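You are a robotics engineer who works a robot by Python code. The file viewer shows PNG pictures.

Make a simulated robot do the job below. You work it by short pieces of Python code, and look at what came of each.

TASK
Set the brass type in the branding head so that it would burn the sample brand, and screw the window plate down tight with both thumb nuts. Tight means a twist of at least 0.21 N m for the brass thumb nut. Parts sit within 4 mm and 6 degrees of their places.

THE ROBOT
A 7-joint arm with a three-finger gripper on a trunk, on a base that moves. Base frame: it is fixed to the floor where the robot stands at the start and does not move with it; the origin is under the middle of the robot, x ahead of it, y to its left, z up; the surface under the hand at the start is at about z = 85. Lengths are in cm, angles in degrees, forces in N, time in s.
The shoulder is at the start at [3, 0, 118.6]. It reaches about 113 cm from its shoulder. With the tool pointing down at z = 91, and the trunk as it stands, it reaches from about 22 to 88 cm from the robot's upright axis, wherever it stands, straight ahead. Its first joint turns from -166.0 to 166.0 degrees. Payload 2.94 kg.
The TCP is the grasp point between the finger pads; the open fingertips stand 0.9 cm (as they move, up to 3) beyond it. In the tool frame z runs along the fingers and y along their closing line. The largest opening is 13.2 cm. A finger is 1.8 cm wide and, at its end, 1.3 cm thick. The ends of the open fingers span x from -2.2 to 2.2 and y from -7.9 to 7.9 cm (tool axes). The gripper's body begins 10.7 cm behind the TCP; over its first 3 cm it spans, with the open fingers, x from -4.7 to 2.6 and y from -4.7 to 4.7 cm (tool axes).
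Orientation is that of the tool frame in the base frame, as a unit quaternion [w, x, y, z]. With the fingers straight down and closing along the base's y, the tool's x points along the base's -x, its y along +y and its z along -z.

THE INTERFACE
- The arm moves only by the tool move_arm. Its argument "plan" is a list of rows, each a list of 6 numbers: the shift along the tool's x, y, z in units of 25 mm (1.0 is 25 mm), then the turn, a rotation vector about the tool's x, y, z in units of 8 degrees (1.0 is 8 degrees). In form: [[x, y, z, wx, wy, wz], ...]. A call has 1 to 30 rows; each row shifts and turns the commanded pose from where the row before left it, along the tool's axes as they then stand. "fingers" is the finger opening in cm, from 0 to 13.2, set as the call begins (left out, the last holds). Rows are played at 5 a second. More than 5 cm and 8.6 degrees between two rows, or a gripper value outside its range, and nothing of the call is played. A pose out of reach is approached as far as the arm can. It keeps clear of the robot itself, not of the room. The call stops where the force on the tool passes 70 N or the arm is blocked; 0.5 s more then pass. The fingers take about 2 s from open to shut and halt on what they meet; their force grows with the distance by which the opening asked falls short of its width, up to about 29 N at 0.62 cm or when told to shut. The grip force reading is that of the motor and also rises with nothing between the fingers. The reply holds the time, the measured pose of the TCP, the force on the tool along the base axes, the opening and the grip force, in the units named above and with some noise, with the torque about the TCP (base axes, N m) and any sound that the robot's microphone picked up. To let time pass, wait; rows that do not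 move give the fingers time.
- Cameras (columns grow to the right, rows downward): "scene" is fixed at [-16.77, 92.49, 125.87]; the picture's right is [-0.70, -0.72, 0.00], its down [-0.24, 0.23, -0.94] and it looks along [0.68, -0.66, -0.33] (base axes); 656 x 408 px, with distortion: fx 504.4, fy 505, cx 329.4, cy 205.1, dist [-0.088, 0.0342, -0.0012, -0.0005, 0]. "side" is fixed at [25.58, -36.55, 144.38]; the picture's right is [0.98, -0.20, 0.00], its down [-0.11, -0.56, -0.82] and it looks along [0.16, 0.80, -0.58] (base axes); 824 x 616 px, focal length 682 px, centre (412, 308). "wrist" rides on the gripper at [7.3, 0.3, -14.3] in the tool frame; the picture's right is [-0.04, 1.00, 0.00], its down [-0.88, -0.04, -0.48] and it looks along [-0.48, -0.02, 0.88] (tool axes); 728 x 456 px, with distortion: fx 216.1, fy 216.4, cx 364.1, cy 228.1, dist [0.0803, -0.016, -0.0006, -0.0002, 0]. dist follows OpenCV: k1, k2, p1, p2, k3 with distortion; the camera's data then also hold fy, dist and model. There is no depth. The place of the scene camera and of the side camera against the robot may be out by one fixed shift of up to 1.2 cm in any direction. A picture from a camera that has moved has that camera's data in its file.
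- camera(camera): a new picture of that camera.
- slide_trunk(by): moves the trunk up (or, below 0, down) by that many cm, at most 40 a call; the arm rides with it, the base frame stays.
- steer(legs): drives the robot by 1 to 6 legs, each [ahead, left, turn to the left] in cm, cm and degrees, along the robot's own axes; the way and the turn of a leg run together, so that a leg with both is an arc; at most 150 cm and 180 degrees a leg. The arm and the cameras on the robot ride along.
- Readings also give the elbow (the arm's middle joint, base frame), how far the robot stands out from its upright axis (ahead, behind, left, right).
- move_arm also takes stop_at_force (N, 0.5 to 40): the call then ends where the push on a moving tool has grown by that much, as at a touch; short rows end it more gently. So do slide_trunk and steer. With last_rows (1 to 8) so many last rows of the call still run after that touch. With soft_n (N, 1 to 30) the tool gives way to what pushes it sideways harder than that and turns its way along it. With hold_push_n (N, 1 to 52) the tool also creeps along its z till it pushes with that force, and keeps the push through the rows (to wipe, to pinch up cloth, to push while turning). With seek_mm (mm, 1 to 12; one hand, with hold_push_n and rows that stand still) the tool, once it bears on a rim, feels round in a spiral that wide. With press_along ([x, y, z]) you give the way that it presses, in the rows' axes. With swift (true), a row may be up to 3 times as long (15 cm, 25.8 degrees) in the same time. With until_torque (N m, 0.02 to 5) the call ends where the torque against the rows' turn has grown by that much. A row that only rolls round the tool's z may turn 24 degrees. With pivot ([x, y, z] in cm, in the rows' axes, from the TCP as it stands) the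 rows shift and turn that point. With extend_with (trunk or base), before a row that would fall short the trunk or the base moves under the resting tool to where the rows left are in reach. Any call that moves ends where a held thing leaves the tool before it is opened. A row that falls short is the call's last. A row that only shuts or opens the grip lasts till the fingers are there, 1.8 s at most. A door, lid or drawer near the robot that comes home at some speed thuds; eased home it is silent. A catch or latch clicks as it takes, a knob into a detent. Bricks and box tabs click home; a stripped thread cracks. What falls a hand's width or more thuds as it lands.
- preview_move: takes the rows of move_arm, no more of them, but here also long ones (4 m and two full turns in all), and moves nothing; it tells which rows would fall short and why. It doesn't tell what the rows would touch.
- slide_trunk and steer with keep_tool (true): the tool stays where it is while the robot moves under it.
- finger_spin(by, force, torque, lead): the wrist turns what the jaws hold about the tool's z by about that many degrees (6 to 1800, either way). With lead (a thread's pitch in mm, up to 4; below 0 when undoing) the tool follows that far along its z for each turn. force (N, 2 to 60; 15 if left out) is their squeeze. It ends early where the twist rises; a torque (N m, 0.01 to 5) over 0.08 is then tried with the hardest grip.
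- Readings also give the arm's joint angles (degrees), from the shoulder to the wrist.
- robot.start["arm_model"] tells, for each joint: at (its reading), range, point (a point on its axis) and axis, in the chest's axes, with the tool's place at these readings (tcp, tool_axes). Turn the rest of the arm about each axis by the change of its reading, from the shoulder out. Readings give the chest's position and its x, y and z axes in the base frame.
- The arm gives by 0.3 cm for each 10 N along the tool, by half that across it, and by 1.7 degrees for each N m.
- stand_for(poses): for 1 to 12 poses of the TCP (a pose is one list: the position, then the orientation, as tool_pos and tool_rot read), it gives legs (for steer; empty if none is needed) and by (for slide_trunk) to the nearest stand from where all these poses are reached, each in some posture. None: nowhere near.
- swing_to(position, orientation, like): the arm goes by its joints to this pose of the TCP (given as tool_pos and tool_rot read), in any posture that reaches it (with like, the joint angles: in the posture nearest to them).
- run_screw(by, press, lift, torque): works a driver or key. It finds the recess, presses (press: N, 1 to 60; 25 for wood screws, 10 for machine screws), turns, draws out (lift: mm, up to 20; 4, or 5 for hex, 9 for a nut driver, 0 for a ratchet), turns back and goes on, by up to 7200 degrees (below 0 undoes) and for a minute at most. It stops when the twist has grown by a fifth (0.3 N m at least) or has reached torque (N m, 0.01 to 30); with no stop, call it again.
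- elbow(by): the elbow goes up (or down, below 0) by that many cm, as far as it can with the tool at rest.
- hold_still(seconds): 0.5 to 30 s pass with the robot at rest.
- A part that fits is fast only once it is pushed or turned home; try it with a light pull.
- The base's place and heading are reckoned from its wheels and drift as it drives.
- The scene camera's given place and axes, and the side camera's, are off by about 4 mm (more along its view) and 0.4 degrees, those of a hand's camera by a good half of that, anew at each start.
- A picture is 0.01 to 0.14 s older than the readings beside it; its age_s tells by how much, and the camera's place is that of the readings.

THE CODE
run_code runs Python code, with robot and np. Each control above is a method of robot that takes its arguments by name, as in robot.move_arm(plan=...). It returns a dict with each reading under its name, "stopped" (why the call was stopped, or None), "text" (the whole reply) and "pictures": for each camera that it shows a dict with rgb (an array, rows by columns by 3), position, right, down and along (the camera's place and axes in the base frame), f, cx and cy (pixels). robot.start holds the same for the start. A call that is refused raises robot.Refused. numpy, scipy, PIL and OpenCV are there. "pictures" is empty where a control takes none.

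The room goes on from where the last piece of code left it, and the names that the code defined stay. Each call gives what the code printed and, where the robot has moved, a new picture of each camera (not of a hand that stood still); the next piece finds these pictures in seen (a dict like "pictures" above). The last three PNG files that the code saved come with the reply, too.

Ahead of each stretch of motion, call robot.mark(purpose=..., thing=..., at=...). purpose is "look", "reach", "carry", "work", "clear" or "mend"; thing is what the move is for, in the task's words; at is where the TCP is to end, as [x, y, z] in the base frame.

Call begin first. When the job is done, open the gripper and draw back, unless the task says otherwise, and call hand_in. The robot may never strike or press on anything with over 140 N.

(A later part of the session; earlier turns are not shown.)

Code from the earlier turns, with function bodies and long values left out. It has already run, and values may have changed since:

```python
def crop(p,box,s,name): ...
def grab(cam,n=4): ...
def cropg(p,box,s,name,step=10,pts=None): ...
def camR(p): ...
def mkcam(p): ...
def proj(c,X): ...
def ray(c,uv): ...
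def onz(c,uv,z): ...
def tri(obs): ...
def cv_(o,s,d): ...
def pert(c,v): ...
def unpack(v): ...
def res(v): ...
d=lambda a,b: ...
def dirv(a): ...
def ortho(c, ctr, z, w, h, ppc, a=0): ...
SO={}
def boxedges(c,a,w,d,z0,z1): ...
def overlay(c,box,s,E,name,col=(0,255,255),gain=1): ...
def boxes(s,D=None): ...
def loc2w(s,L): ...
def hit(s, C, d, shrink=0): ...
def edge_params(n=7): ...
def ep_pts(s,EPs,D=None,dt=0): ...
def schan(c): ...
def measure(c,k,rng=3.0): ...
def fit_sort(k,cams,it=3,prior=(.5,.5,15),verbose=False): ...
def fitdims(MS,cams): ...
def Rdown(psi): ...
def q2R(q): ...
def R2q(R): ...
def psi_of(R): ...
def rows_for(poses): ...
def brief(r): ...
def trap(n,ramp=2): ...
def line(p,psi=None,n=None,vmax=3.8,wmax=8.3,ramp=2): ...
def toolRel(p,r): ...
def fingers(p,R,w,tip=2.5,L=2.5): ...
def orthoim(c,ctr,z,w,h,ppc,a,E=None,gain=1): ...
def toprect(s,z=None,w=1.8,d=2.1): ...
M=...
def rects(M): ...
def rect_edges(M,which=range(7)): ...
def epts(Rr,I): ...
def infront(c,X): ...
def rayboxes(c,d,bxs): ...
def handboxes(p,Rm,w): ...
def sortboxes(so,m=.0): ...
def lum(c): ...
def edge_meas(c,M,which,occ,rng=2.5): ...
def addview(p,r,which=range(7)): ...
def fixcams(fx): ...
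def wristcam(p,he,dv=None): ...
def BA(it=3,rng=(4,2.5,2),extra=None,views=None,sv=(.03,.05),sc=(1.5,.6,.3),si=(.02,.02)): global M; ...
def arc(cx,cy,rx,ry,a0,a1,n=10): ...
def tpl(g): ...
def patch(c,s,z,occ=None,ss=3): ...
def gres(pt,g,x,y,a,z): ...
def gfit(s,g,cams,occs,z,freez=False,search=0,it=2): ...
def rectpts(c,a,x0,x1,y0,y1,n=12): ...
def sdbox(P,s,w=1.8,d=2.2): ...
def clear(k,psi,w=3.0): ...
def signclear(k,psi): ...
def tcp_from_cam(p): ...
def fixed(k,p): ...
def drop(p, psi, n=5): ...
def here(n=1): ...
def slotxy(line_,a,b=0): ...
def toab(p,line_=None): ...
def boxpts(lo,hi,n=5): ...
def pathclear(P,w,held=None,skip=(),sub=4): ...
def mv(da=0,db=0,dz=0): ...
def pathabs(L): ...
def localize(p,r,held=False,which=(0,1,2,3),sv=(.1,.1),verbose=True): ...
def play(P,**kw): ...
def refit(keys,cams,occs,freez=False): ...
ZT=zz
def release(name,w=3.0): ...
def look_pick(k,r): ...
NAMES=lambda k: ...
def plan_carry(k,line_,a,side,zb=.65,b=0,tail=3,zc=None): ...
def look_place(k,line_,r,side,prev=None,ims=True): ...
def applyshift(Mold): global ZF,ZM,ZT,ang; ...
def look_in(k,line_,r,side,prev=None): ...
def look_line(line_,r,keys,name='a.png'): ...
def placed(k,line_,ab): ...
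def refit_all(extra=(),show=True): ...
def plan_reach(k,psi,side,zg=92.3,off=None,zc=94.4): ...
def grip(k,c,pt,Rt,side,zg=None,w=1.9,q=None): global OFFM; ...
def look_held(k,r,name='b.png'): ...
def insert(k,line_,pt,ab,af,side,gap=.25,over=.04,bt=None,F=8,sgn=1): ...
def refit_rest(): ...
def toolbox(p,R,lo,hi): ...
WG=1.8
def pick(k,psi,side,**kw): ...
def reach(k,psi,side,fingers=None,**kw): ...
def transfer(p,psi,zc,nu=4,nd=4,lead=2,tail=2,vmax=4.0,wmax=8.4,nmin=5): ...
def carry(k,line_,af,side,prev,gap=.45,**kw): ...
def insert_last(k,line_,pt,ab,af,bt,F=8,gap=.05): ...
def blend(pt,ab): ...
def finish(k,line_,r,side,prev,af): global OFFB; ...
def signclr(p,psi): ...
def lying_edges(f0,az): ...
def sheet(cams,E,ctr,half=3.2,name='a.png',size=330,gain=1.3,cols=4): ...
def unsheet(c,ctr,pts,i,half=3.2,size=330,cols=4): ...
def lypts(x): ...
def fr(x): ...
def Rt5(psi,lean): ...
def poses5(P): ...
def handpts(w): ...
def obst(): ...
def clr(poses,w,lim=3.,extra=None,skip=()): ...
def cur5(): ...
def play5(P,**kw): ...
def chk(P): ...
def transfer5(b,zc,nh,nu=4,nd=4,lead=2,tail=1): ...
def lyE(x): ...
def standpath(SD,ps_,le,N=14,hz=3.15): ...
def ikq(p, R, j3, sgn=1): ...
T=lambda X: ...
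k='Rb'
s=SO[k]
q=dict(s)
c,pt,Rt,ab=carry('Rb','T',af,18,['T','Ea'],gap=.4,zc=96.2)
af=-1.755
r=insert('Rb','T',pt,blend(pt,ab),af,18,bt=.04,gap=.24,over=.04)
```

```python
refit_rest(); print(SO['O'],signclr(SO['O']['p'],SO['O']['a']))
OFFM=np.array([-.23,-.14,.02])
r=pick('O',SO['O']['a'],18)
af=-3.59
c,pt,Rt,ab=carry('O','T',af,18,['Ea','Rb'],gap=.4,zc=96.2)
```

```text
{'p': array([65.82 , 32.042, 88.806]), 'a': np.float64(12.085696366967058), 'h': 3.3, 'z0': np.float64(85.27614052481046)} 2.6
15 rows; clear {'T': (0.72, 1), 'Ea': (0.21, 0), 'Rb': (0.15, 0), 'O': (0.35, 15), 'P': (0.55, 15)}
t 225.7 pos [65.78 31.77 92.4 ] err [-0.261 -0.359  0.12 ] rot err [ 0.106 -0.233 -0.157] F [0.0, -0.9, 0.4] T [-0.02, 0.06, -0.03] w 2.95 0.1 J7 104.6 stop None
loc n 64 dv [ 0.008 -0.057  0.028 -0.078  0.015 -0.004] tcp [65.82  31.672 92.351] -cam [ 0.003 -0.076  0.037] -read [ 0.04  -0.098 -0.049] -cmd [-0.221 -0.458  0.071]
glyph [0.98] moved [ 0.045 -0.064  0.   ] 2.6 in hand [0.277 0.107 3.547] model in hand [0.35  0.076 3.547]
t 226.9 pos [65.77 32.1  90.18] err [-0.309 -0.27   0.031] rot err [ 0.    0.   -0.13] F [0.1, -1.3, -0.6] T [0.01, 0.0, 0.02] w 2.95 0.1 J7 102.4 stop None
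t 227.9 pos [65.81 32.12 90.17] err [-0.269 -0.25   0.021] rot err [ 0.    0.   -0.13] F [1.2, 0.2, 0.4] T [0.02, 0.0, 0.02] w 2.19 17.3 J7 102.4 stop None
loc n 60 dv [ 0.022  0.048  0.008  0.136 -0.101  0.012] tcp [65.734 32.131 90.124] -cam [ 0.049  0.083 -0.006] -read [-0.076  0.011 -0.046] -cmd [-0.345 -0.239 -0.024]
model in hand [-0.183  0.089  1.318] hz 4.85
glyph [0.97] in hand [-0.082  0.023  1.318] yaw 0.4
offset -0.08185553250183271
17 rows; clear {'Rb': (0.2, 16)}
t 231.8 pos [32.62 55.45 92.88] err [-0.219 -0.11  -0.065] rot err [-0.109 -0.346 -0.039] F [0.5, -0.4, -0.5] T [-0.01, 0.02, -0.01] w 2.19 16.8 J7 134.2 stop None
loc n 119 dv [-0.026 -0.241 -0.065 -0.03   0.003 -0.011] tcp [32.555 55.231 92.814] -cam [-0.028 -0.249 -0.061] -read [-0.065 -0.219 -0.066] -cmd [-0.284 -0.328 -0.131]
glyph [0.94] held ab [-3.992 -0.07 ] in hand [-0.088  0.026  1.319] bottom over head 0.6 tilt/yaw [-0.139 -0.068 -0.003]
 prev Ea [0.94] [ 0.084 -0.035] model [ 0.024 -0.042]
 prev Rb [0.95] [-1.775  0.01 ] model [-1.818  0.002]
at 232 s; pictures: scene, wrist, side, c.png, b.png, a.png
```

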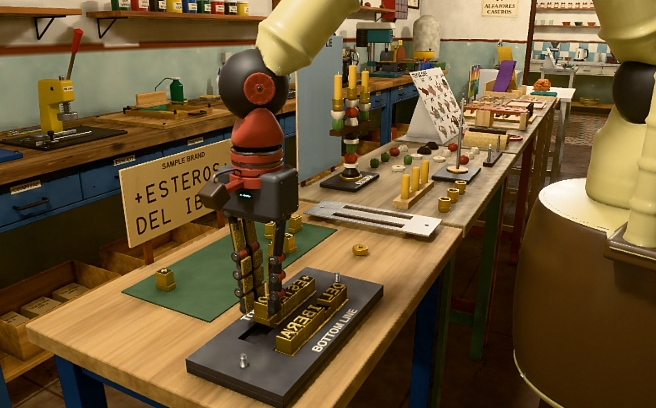

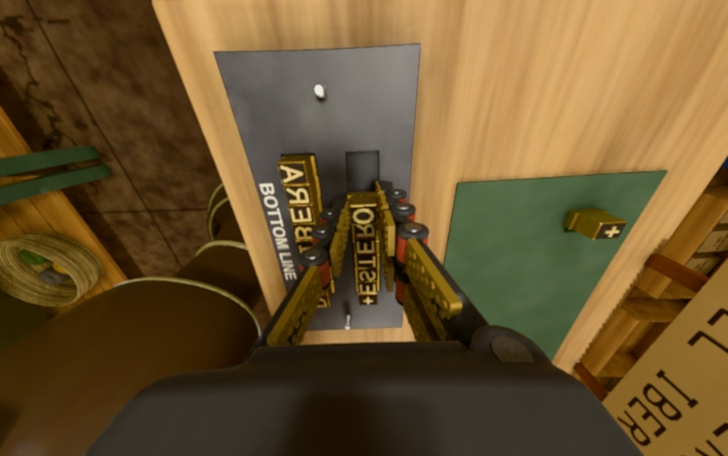

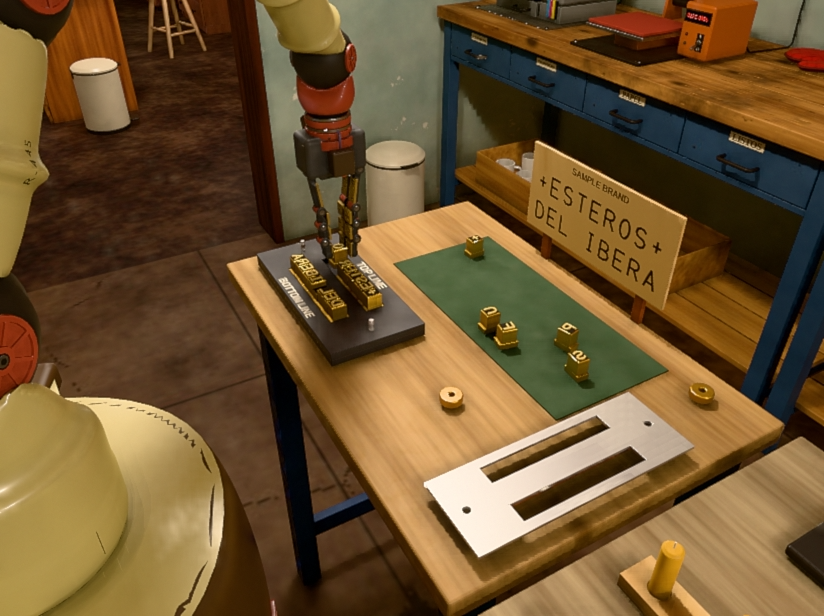

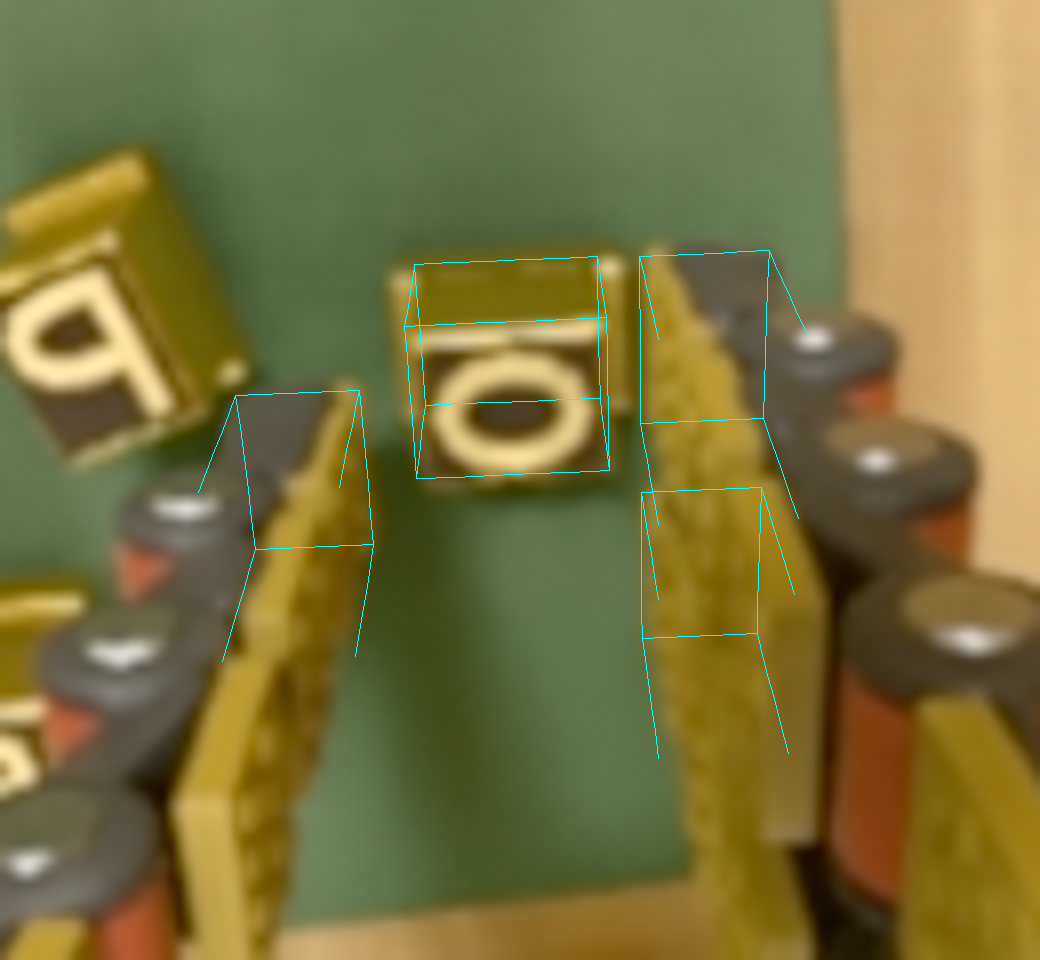

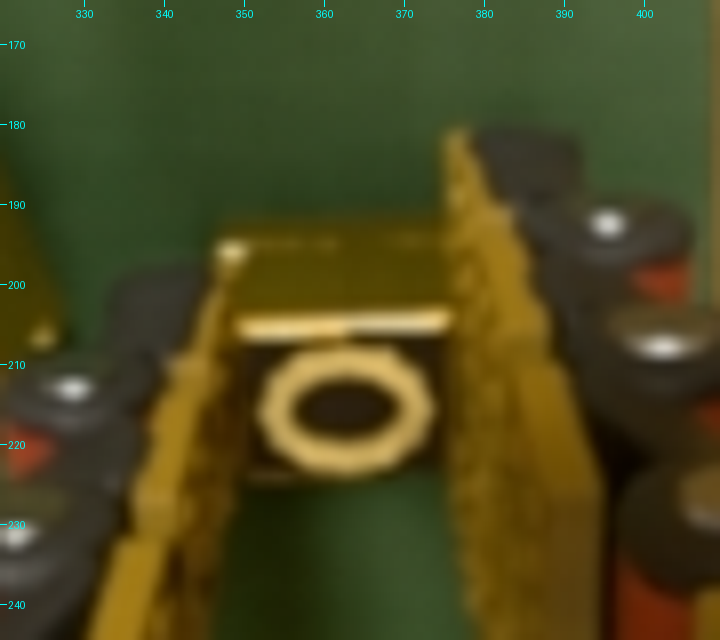

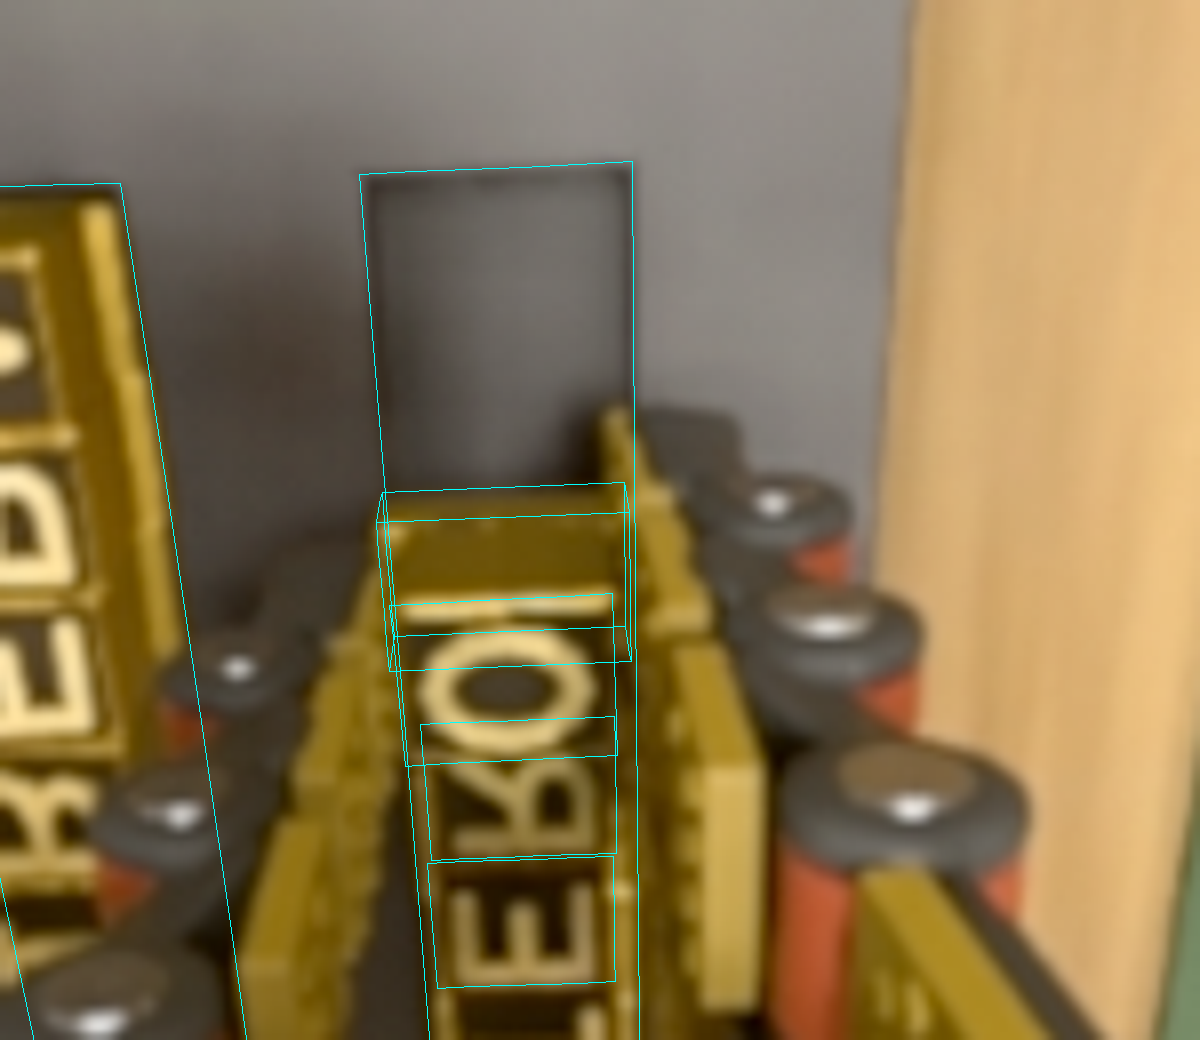

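```python
af=-3.55
r=insert('O','T',pt,blend(pt,ab),af,18,bt=.04,gap=.26,over=.04); print(finish('O','T',r,18,['Ea','Rb'],af))
```

```text
hover offset b -0.37 usual -0.3
t 233.7 pos [32.86 55.01 91.19] err [-0.194 -0.112 -0.152] rot err [-0.109 -0.346 -0.039] F [0.0, 0.0, -1.6] T [-0.01, 0.03, 0.01] w 2.19 16.7 J7 133.9 stop None
loc n 122 dv [ 0.066 -0.22   0.002 -0.018 -0.01   0.058] tcp [32.794 54.815 91.21 ] -cam [ 0.076 -0.223  0.005] -read [-0.066 -0.195  0.02 ] -cmd [-0.259 -0.307 -0.133]
glyph [0.94] held ab [-3.52   0.029] in hand [-0.092  0.027  1.319] bottom over head -1.0 tilt/yaw [-0.122 -0.068 -0.023]
 prev Rb [0.95] [-1.804 -0.005] model [-1.818  0.002]
t 234.5 pos [32.87 55.02 91.2 ] err [-0.184 -0.102 -0.142] rot err [-0.135 -0.186 -0.039] F [0.3, -0.7, 0.3] T [-0.01, -0.01, 0.0] w 2.99 0.0 J7 133.9 stop None
loc n 123 dv [ 0.074 -0.217 -0.003 -0.013 -0.012  0.057] tcp [32.803 54.829 91.212] -cam [ 0.084 -0.218 -0.001] -read [-0.067 -0.191  0.012] -cmd [-0.25  -0.293 -0.131]
  Ea [0.94] [ 0.067 -0.037] -0.3
  Rb [0.94] [-1.814 -0.009] -2.3
  O [0.96] [-3.645  0.048] -0.1
True
at 235 s; pictures: scene, wrist, side, a.png, d.png
```

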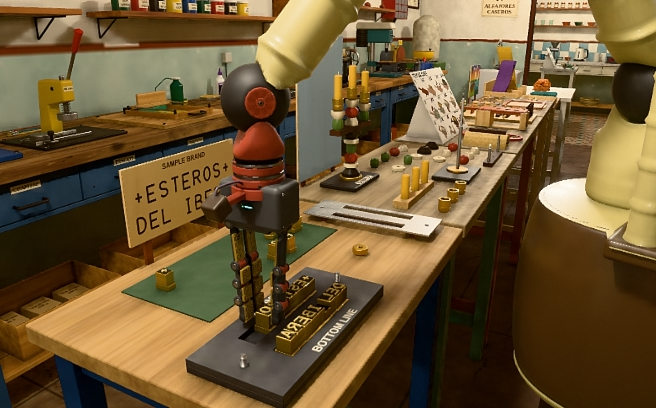

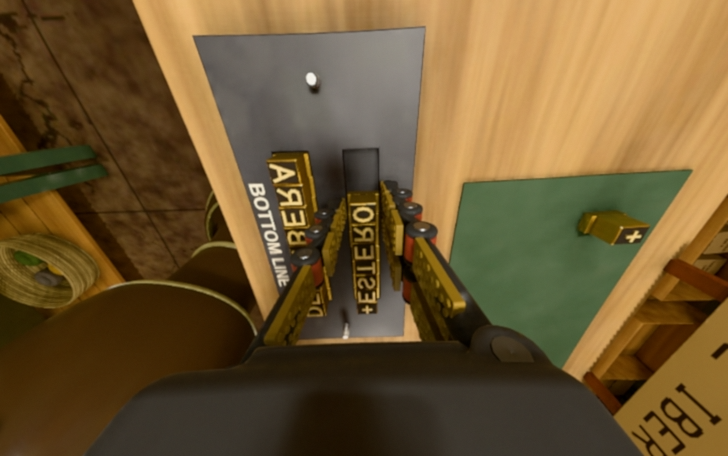

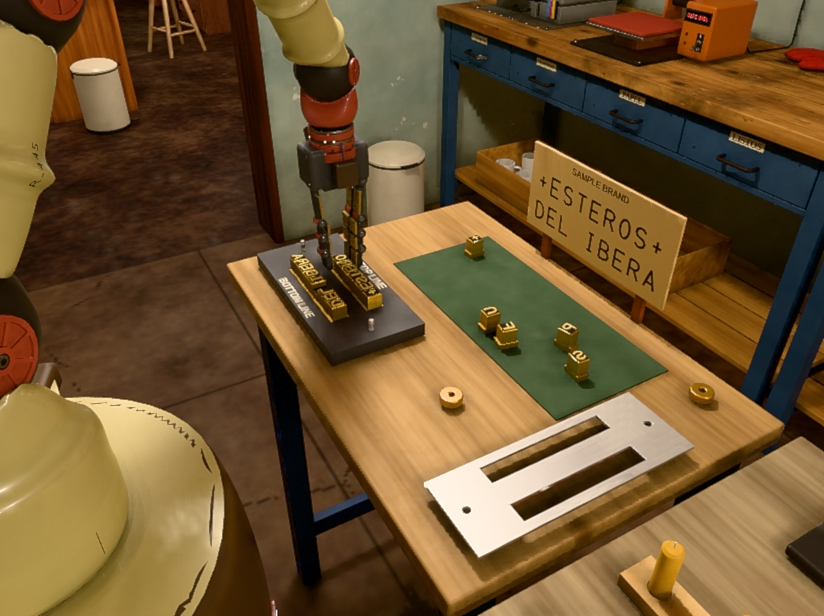

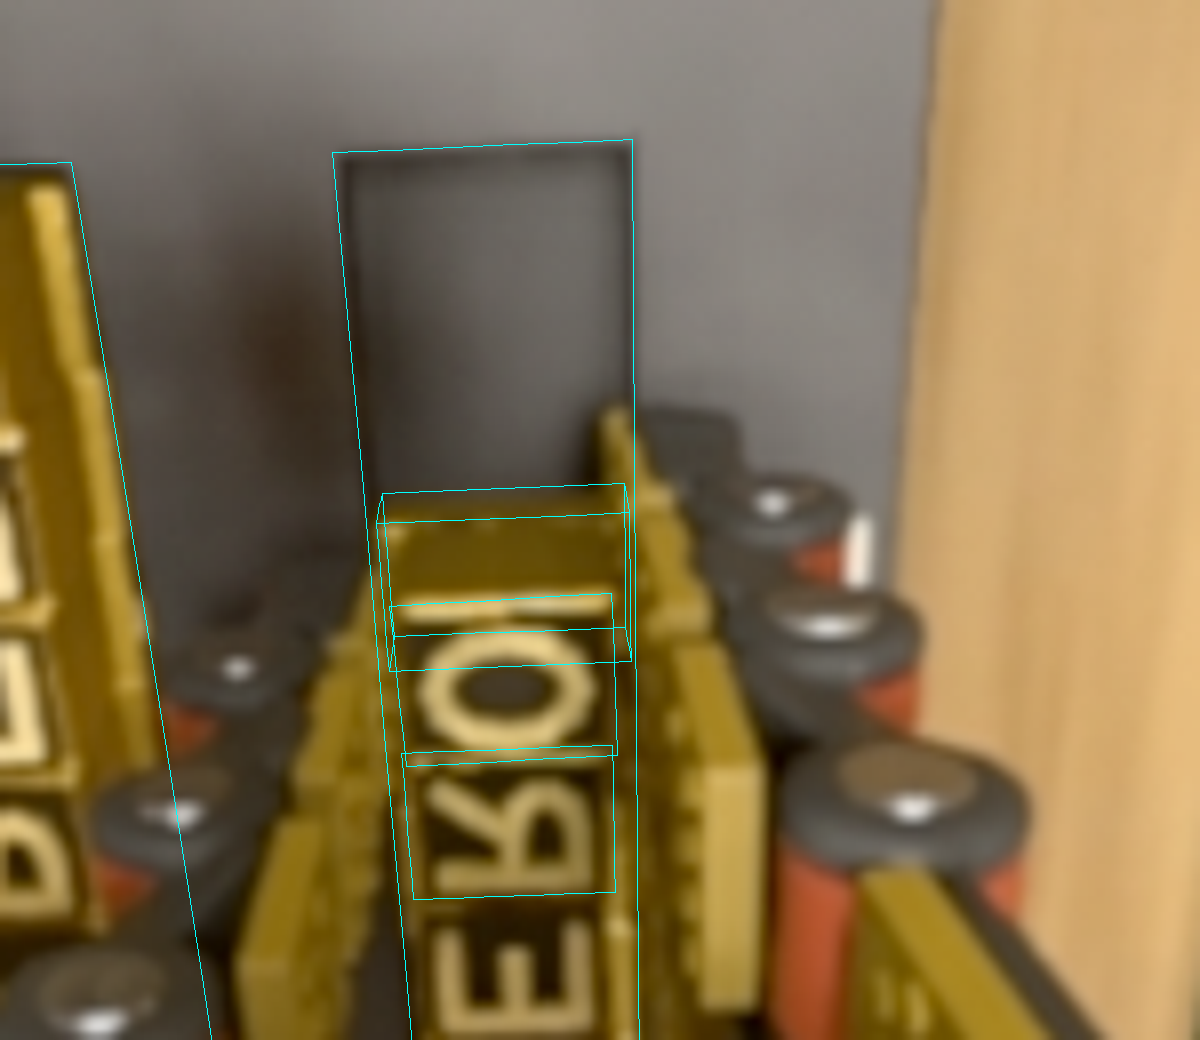

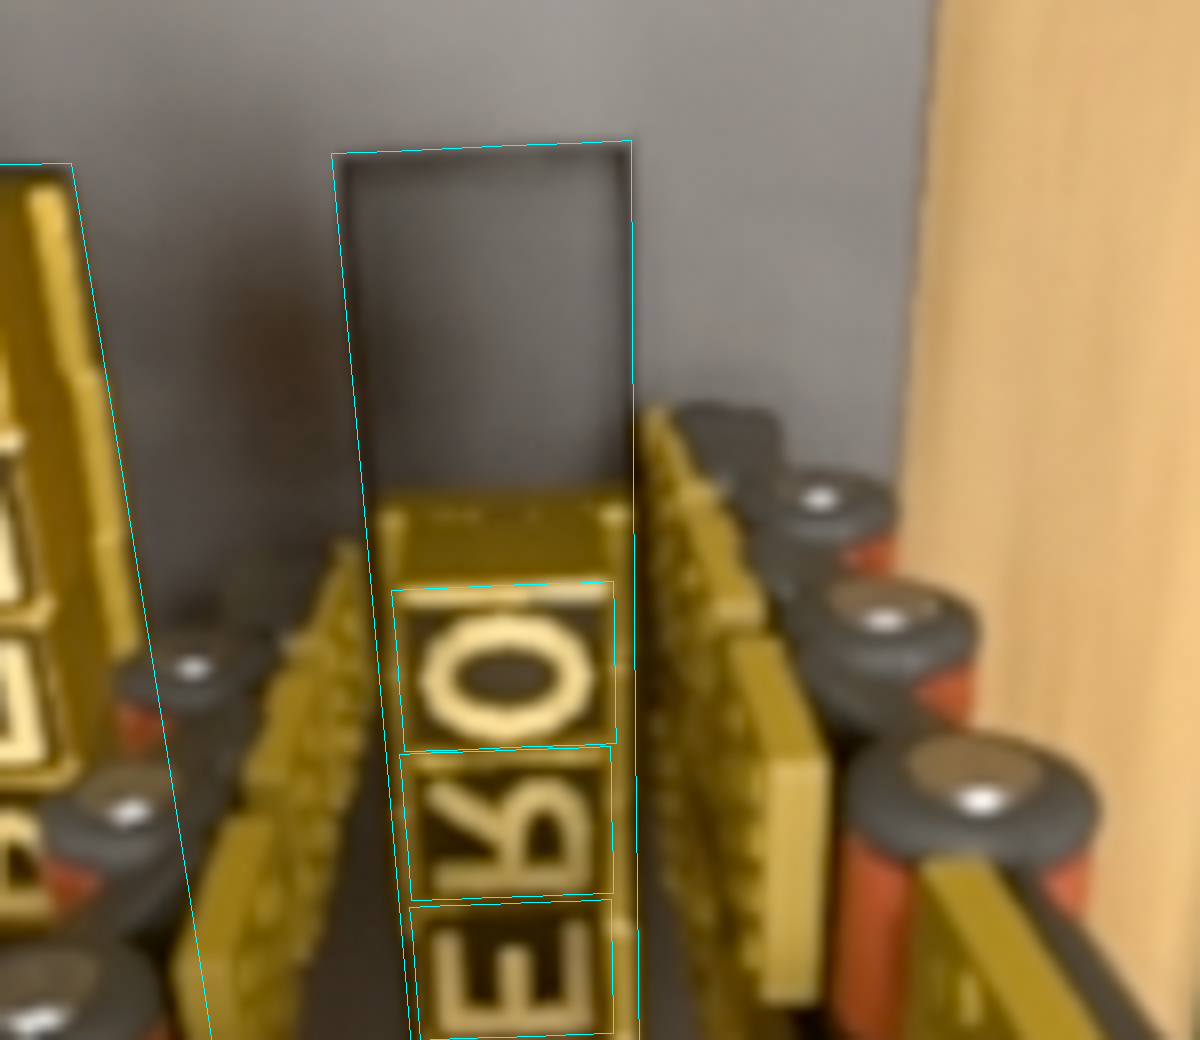

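```python
refit_rest(); print(SO['Sb'],signclr(SO['Sb']['p'],SO['Sb']['a']))
OFFM=np.array([-.26,-.2,.03])
r=pick('Sb',SO['Sb']['a'],18)
af=-5.38
c,pt,Rt,ab=carry('Sb','T',af,18,['Rb','O'],gap=.4,zc=96.2)
```

```text
{'p': array([60.219, 25.994, 88.806]), 'a': np.float64(103.10543026049493), 'h': 3.3, 'z0': np.float64(85.27614052481046)} 9.9
15 rows; clear {'O': (0.15, 0), 'Rb': (0.21, 0), 'Ea': (0.81, 0), 'Sb': (0.35, 15)}
t 237.8 pos [60.39 26.01 92.23] err [-0.143 -0.176 -0.04 ] rot err [-0.013  0.114 -0.248] F [0.2, 1.5, -0.4] T [0.01, -0.04, 0.0] w 2.99 0.0 J7 11.4 stop None
loc n 217 dv [ 0.075 -0.106  0.033  0.05  -0.003  0.036] tcp [60.368 26.017 92.254] -cam [ 0.075 -0.089  0.034] -read [-0.022  0.007  0.024] -cmd [-0.164 -0.169 -0.016]
glyph [0.73] moved [0.016 0.028 0.   ] 0.8 in hand [0.114 0.037 3.449] model in hand [0.137 0.013 3.449]
t 239.0 pos [60.32 25.99 90.22] err [-0.138 -0.184 -0.016] rot err [ 0.013 -0.114 -0.362] F [-1.0, -0.2, -0.3] T [-0.02, 0.0, -0.02] w 2.99 0.2 J7 11.5 stop None
t 240.3 pos [60.3  25.96 90.22] err [-0.158 -0.214 -0.016] rot err [ 0.241 -0.088 -0.007] F [-0.4, 0.0, 1.4] T [-0.05, 0.03, 0.01] w 2.22 16.7 J7 10.8 stop None
loc n 206 dv [0.061 0.021 0.008 0.05  0.013 0.026] tcp [60.3   25.888 90.318] -cam [0.057 0.037 0.008] -read [-0.    -0.072  0.098] -cmd [-0.158 -0.286  0.082]
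model in hand [0.047 0.131 1.512] hz 5.04
glyph [0.84] in hand [0.091 0.041 1.512] yaw -1.2
offset 0.046760115120867515
18 rows; clear {'O': (0.29, 17)}
t 244.2 pos [32.1  57.03 93.17] err [-0.249 -0.08  -0.016] rot err [-0.026  0.16  -0.131] F [0.0, 0.1, -0.6] T [0.01, 0.01, -0.03] w 2.22 16.8 J7 134.8 stop None
loc n 109 dv [ 0.056 -0.118 -0.05   0.015  0.062 -0.016] tcp [32.119 56.806 93.108] -cam [ 0.038 -0.114 -0.054] -read [ 0.019 -0.224 -0.062] -cmd [-0.231 -0.304 -0.078]
glyph [0.92] held ab [-5.857 -0.004] in hand [0.14  0.023 1.512] bottom over head 0.7 tilt/yaw [-0.05   0.226 -0.033]
 prev Rb [0.97] [-1.777 -0.001] model [-1.814 -0.009]
 prev O None [-3.645  0.048] model [-3.645  0.048]
at 244 s; pictures: scene, wrist, side, c.png, b.png, a.png
```

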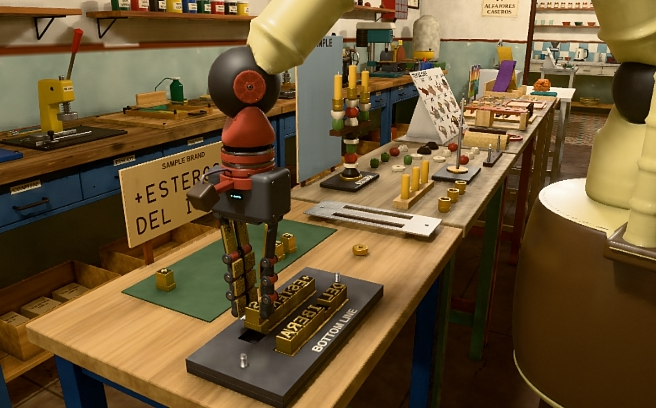

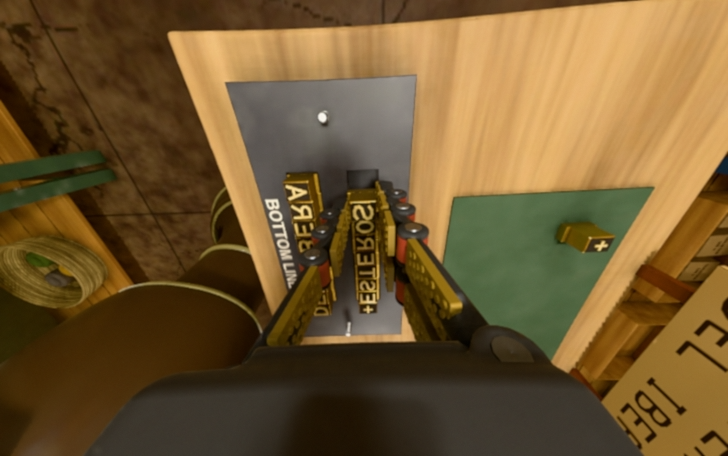

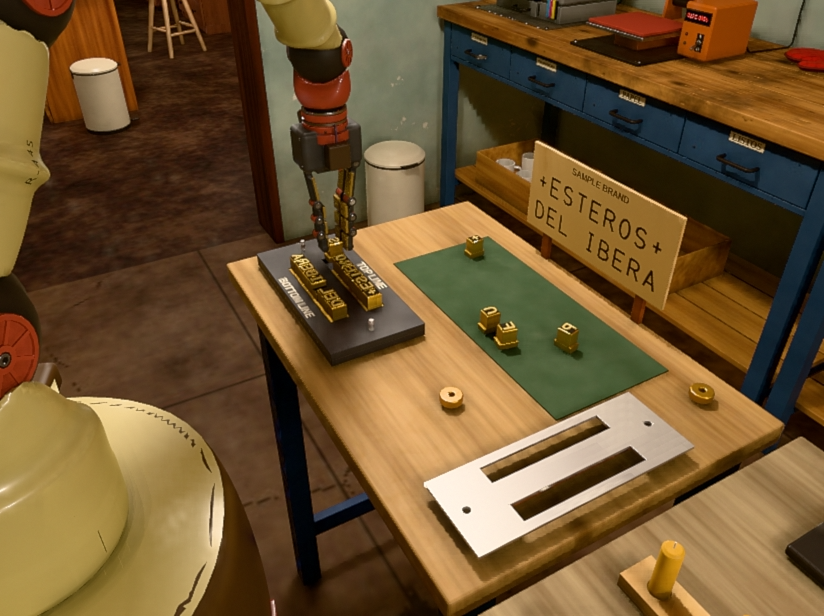

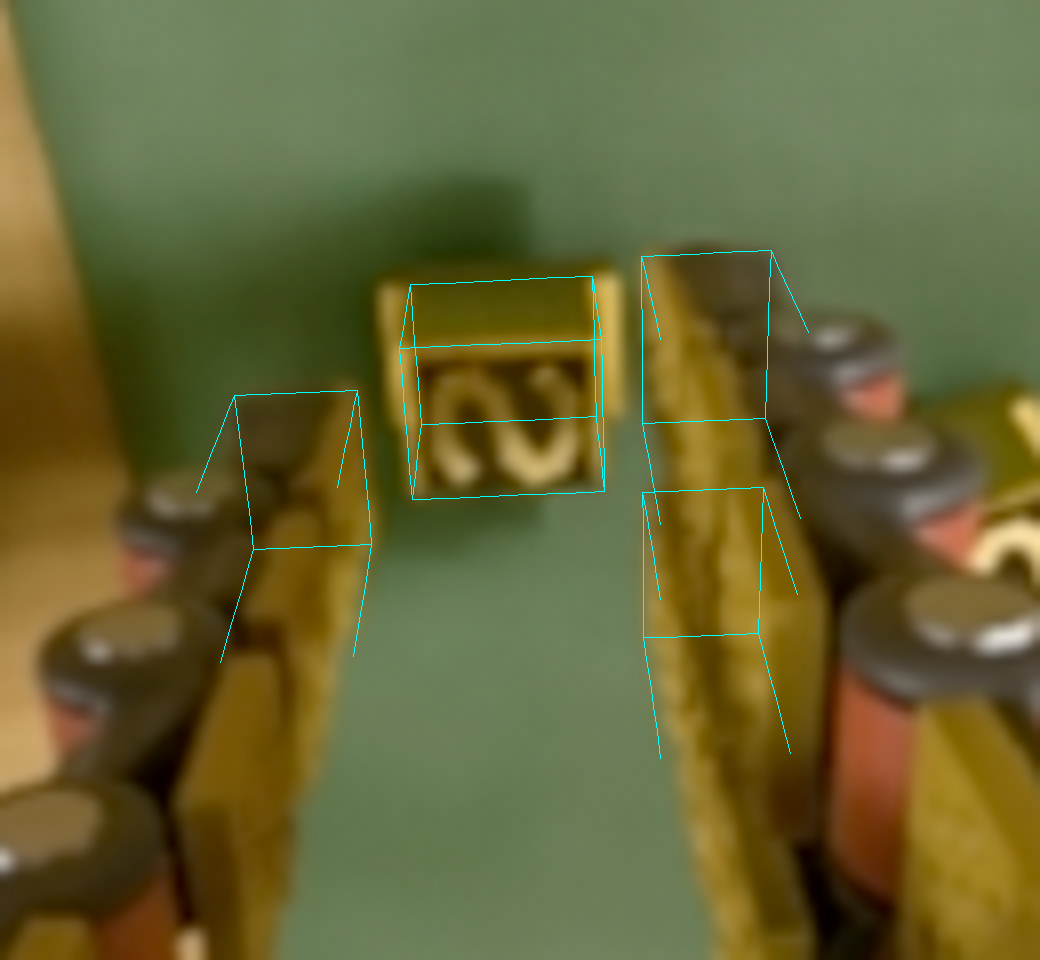

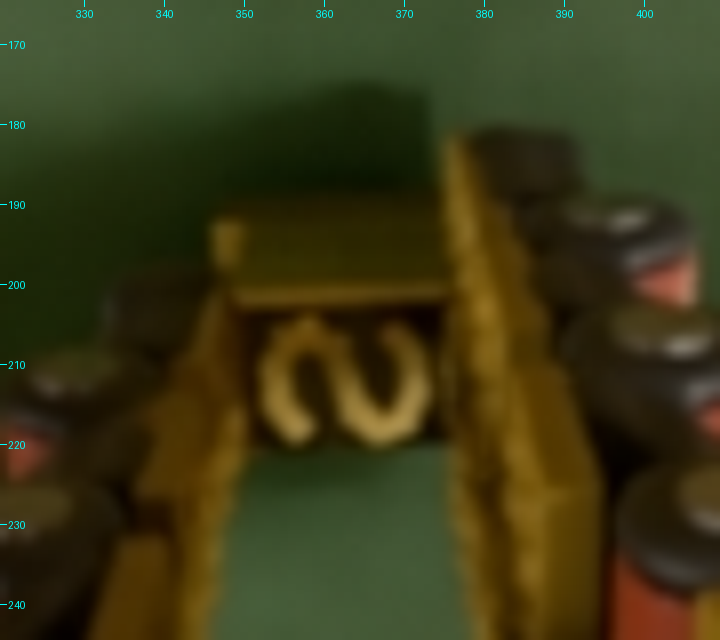

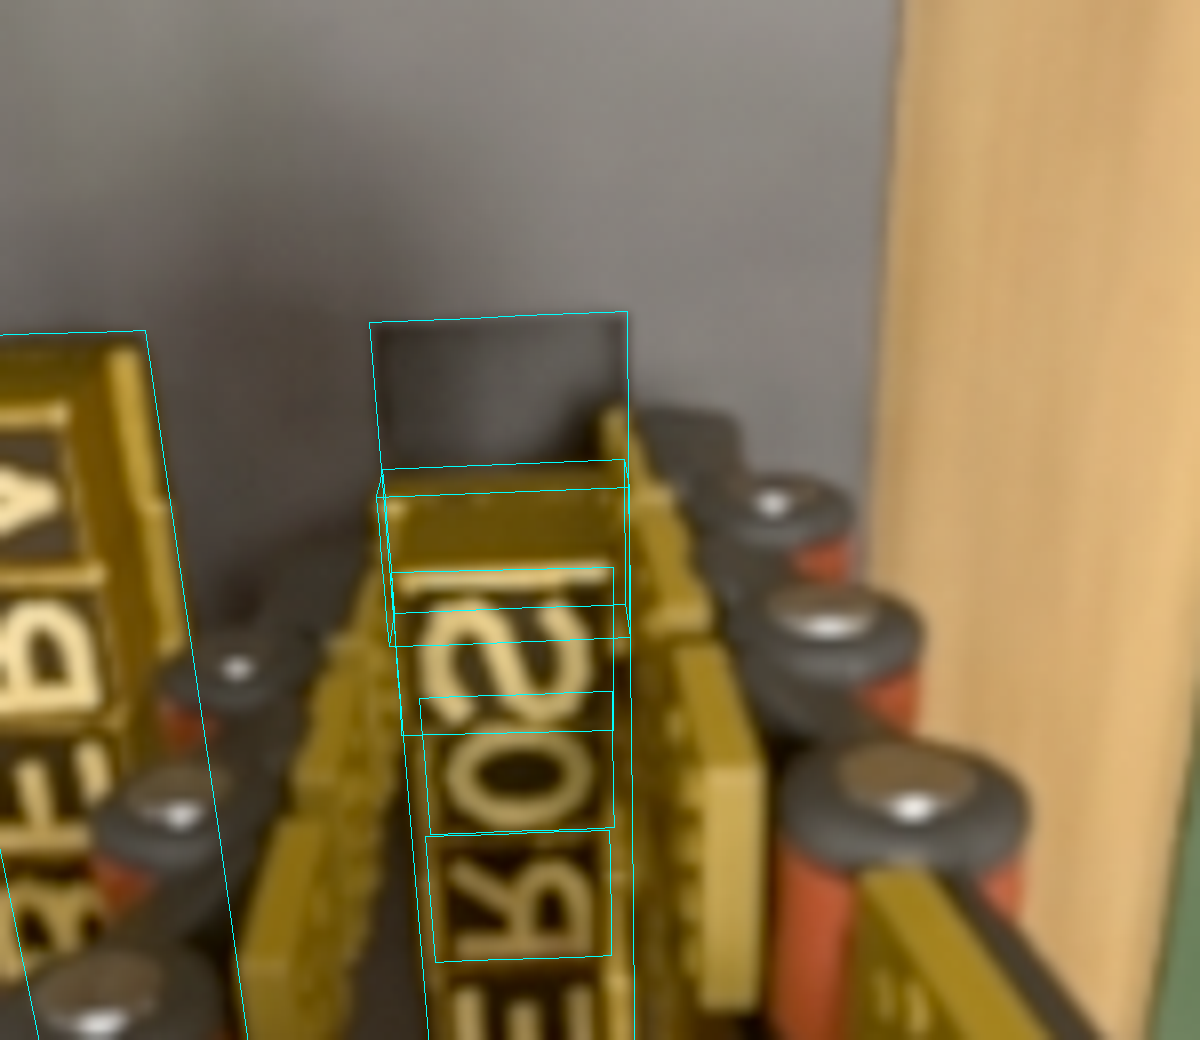

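```python
af=-5.36; SO['Sb']['hz']-=.1
r=insert('Sb','T',pt,blend(pt,ab),af,18,bt=.04,gap=.3,over=.1); print(finish('Sb','T',r,18,['Rb','O'],af))
```

```text
hover offset b -0.31 usual -0.31
t 246.3 pos [32.26 56.56 91.3 ] err [-0.316  0.004 -0.083] rot err [ 0.067  0.093 -0.039] F [0.5, 1.0, -0.7] T [-0.06, -0.01, -0.01] w 2.22 17.1 J7 134.5 stop None
loc n 111 dv [-0.005 -0.128 -0.034 -0.025  0.021 -0.036] tcp [32.258 56.354 91.277] -cam [-0.014 -0.135 -0.032] -read [-0.002 -0.206 -0.023] -cmd [-0.318 -0.202 -0.106]
glyph [0.93] held ab [-5.432 -0.008] in hand [0.184 0.025 1.412] bottom over head -1.03 tilt/yaw [ 0.104  0.186 -0.037]
 prev O [0.94] [-3.636 -0.017] model [-3.645  0.048]
t 247.3 pos [32.19 56.5  91.18] err [-0.386 -0.056 -0.203] rot err [-0.026  0.16  -0.039] F [0.5, 0.5, -0.6] T [0.02, 0.0, 0.04] w 2.95 0.1 J7 134.5 stop None
loc n 110 dv [-0.003 -0.133 -0.045 -0.031  0.023 -0.032] tcp [32.204 56.307 91.254] -cam [-0.013 -0.142 -0.042] -read [ 0.014 -0.193  0.074] -cmd [-0.372 -0.249 -0.129]
  Rb [0.97] [-1.807 -0.007] -2.9
  O [0.94] [-3.624 -0.038] 1.1
  Sb [0.94] [-5.446 -0.024] -0.5
True
at 247 s; pictures: scene, wrist, side, a.png, d.png
```

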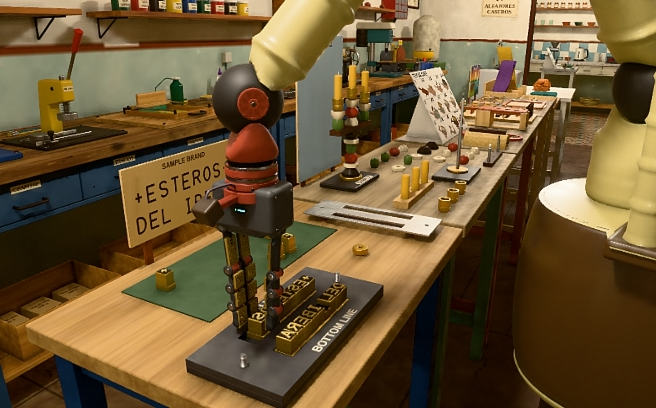

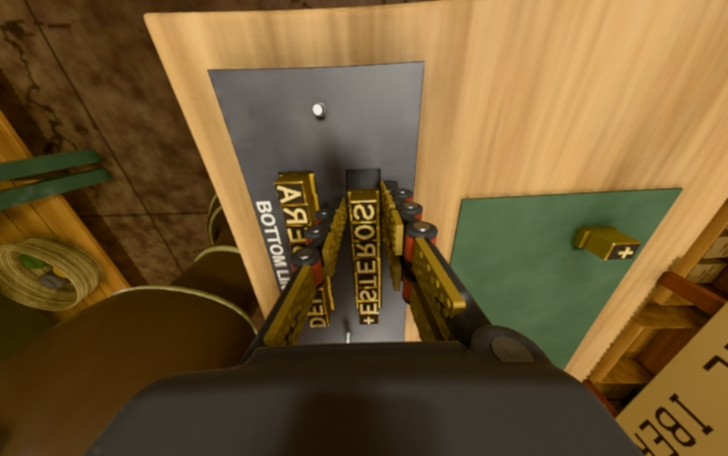

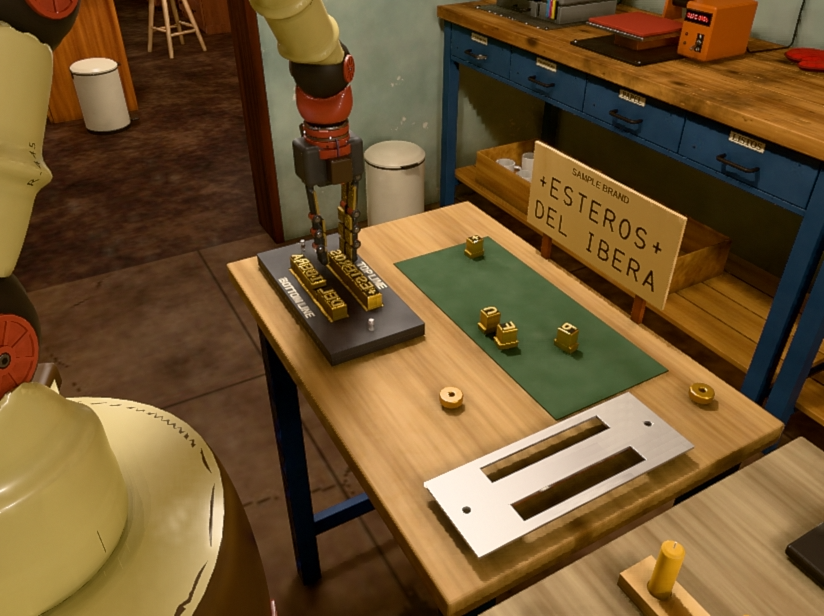

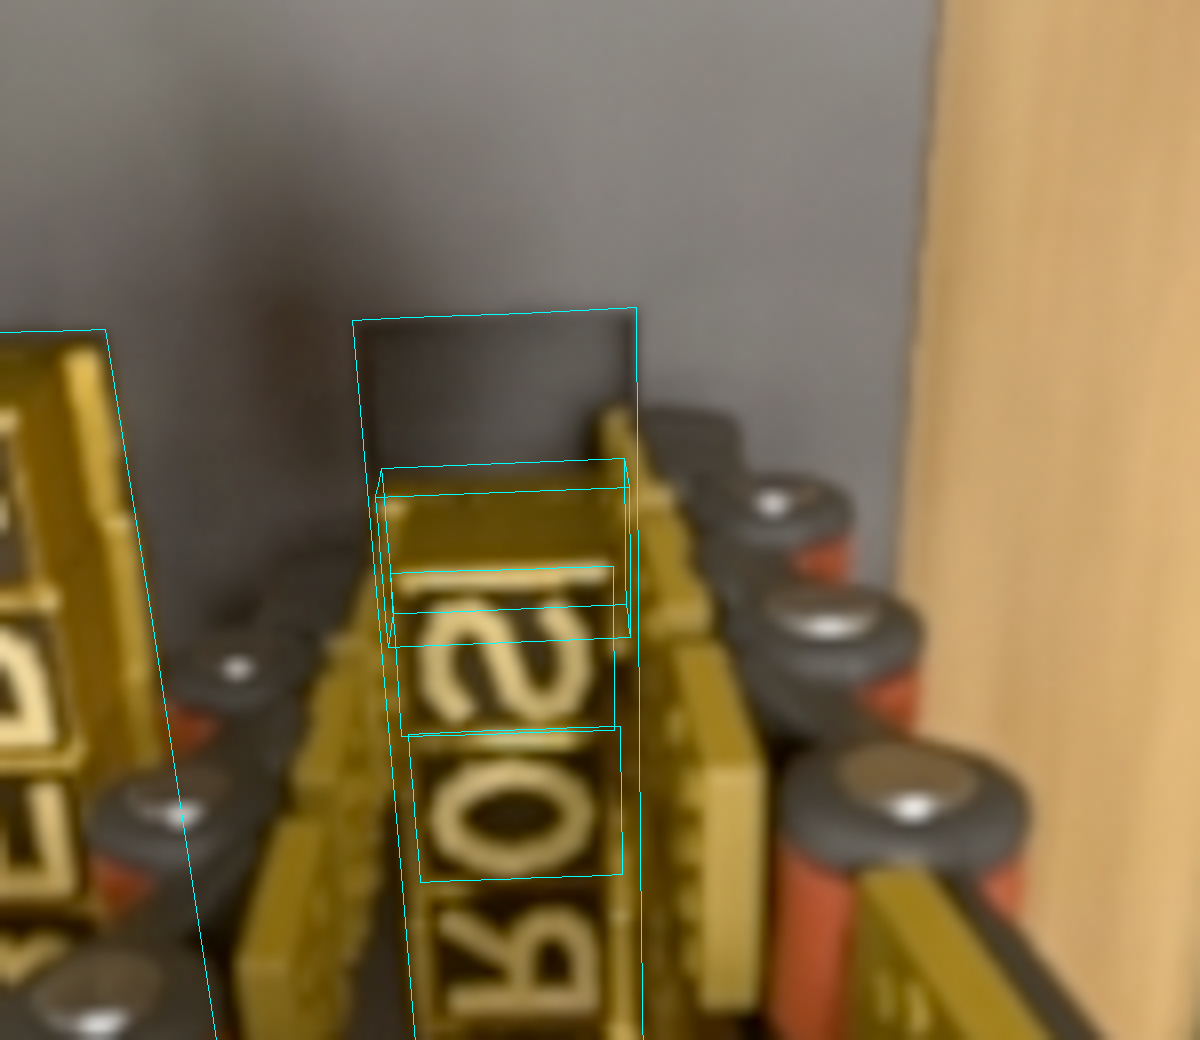

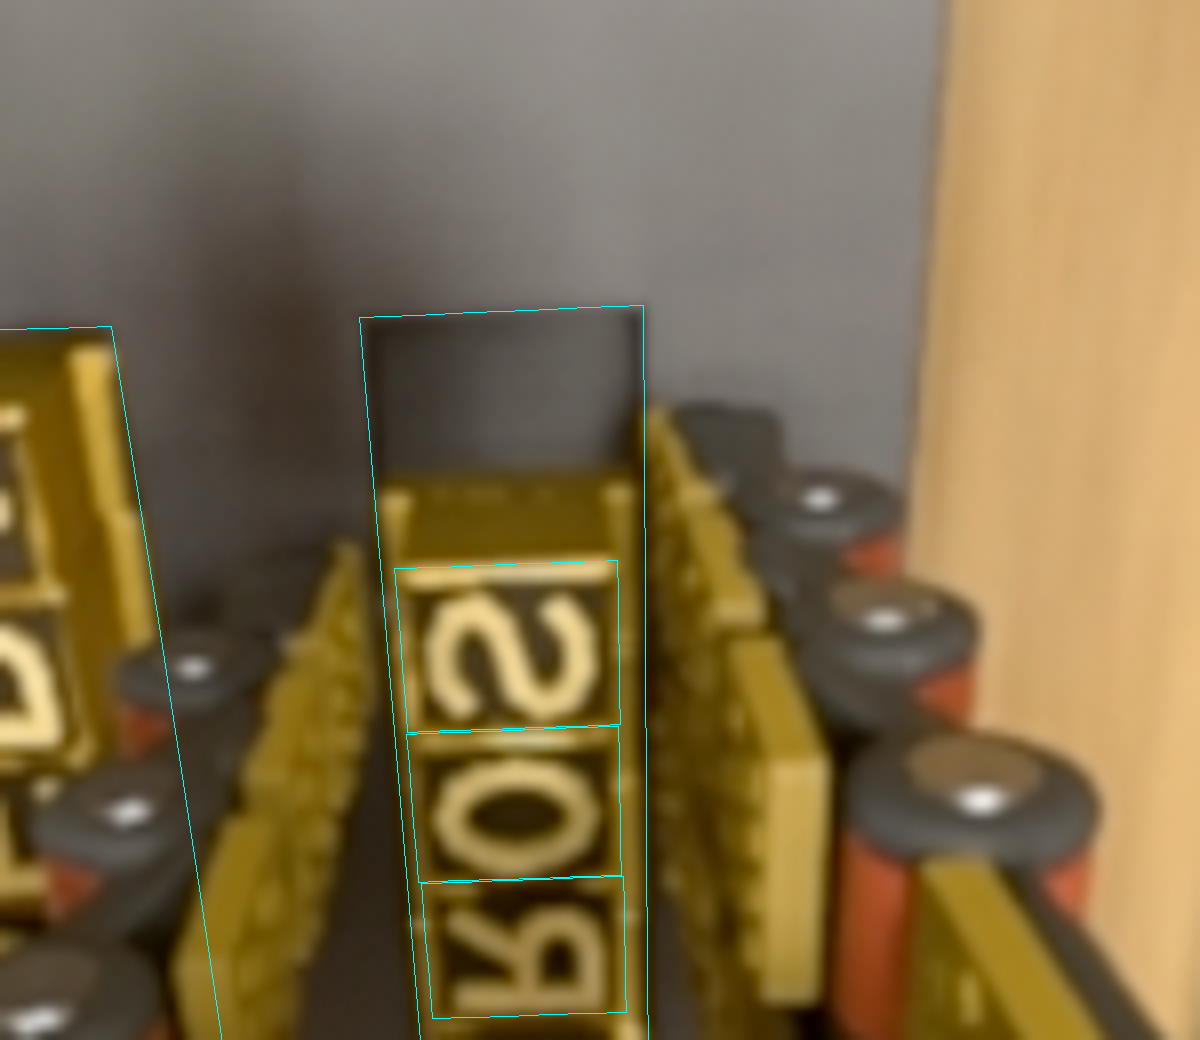

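```python
p=grab('wrist',6); c,pt,Rt,occ=localize(p,r,False,which=(0,1,2,3))
for j,l in [('A','B'),('Ra','B'),('Sb','T'),('O','T'),('Rb','T'),('Ea','T'),('T','T'),('Sa','T'),('Ec','T'),('+b','T')]:
    q=dict(SO[j]); sc=gfit(q,j[0],[c],[None],ZT+1.04,search=.2); print(j,sc,np.round(toab(q['p'],l),2),np.round(toab(SO[j]['p'],l),2))
overlay(c,(270,155,400,235),10,[],'a.png',gain=1.6)
for uv in [(349.2,190.6),(377.2,189.8),(349.2,192.3),(361,170.2)]:
    print(uv,[np.round(toab(onz(c,np.array(uv),z),'T'),2) for z in (M['hz'],M['hz']-.15)])
```

```text
loc n 111 dv [-0.004 -0.133 -0.045 -0.029  0.02  -0.032] tcp [32.203 56.307 91.254] -cam [-0.013 -0.142 -0.042] -read [-0.057 -0.253 -0.046] -cmd [-0.373 -0.249 -0.129]
A [0.98] [-7.15 -0.01] [-7.06 -0.04]
Ra [0.98] [-5.34  0.05] [-5.25  0.02]
Sb [0.95] [-5.45 -0.03] [-5.45 -0.02]
O [0.94] [-3.62 -0.04] [-3.62 -0.04]
Rb [0.97] [-1.81 -0.01] [-1.81 -0.01]
Ea [0.97] [ 0.04 -0.03] [ 0.07 -0.04]
T [0.81] [1.83 0.01] [1.81 0.03]
Sa [0.75] [3.69 0.04] [3.77 0.03]
Ec [0.89] [ 5.46 -0.01] [ 5.41 -0.02]
+b [0.87] [ 7.19 -0.03] [ 7.2  -0.03]
Traceback (most recent call last):
  File "code85", line 6, in <module>
    print(uv,[np.round(toab(onz(c,np.array(uv),z),'T'),2) for z in (M['hz'],M['hz']-.15)])
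                       ~~~~^^^^^^^^^^^^^^^^^^^^^^^^^^^
  File "code18", line 6, in toab
    l=np.r_[p[0]-M['hx'],p[1]-M['hy'],0]; return np.array([l@dirv(M['ha']-90),l@dirv(M['ha'])-({'T':1,'B':-1,None:0}[line_])*M['sp']/2])
                         ~^^^
IndexError: index 1 is out of bounds for axis 0 with size 1
at 247 s; pictures: a.png
```

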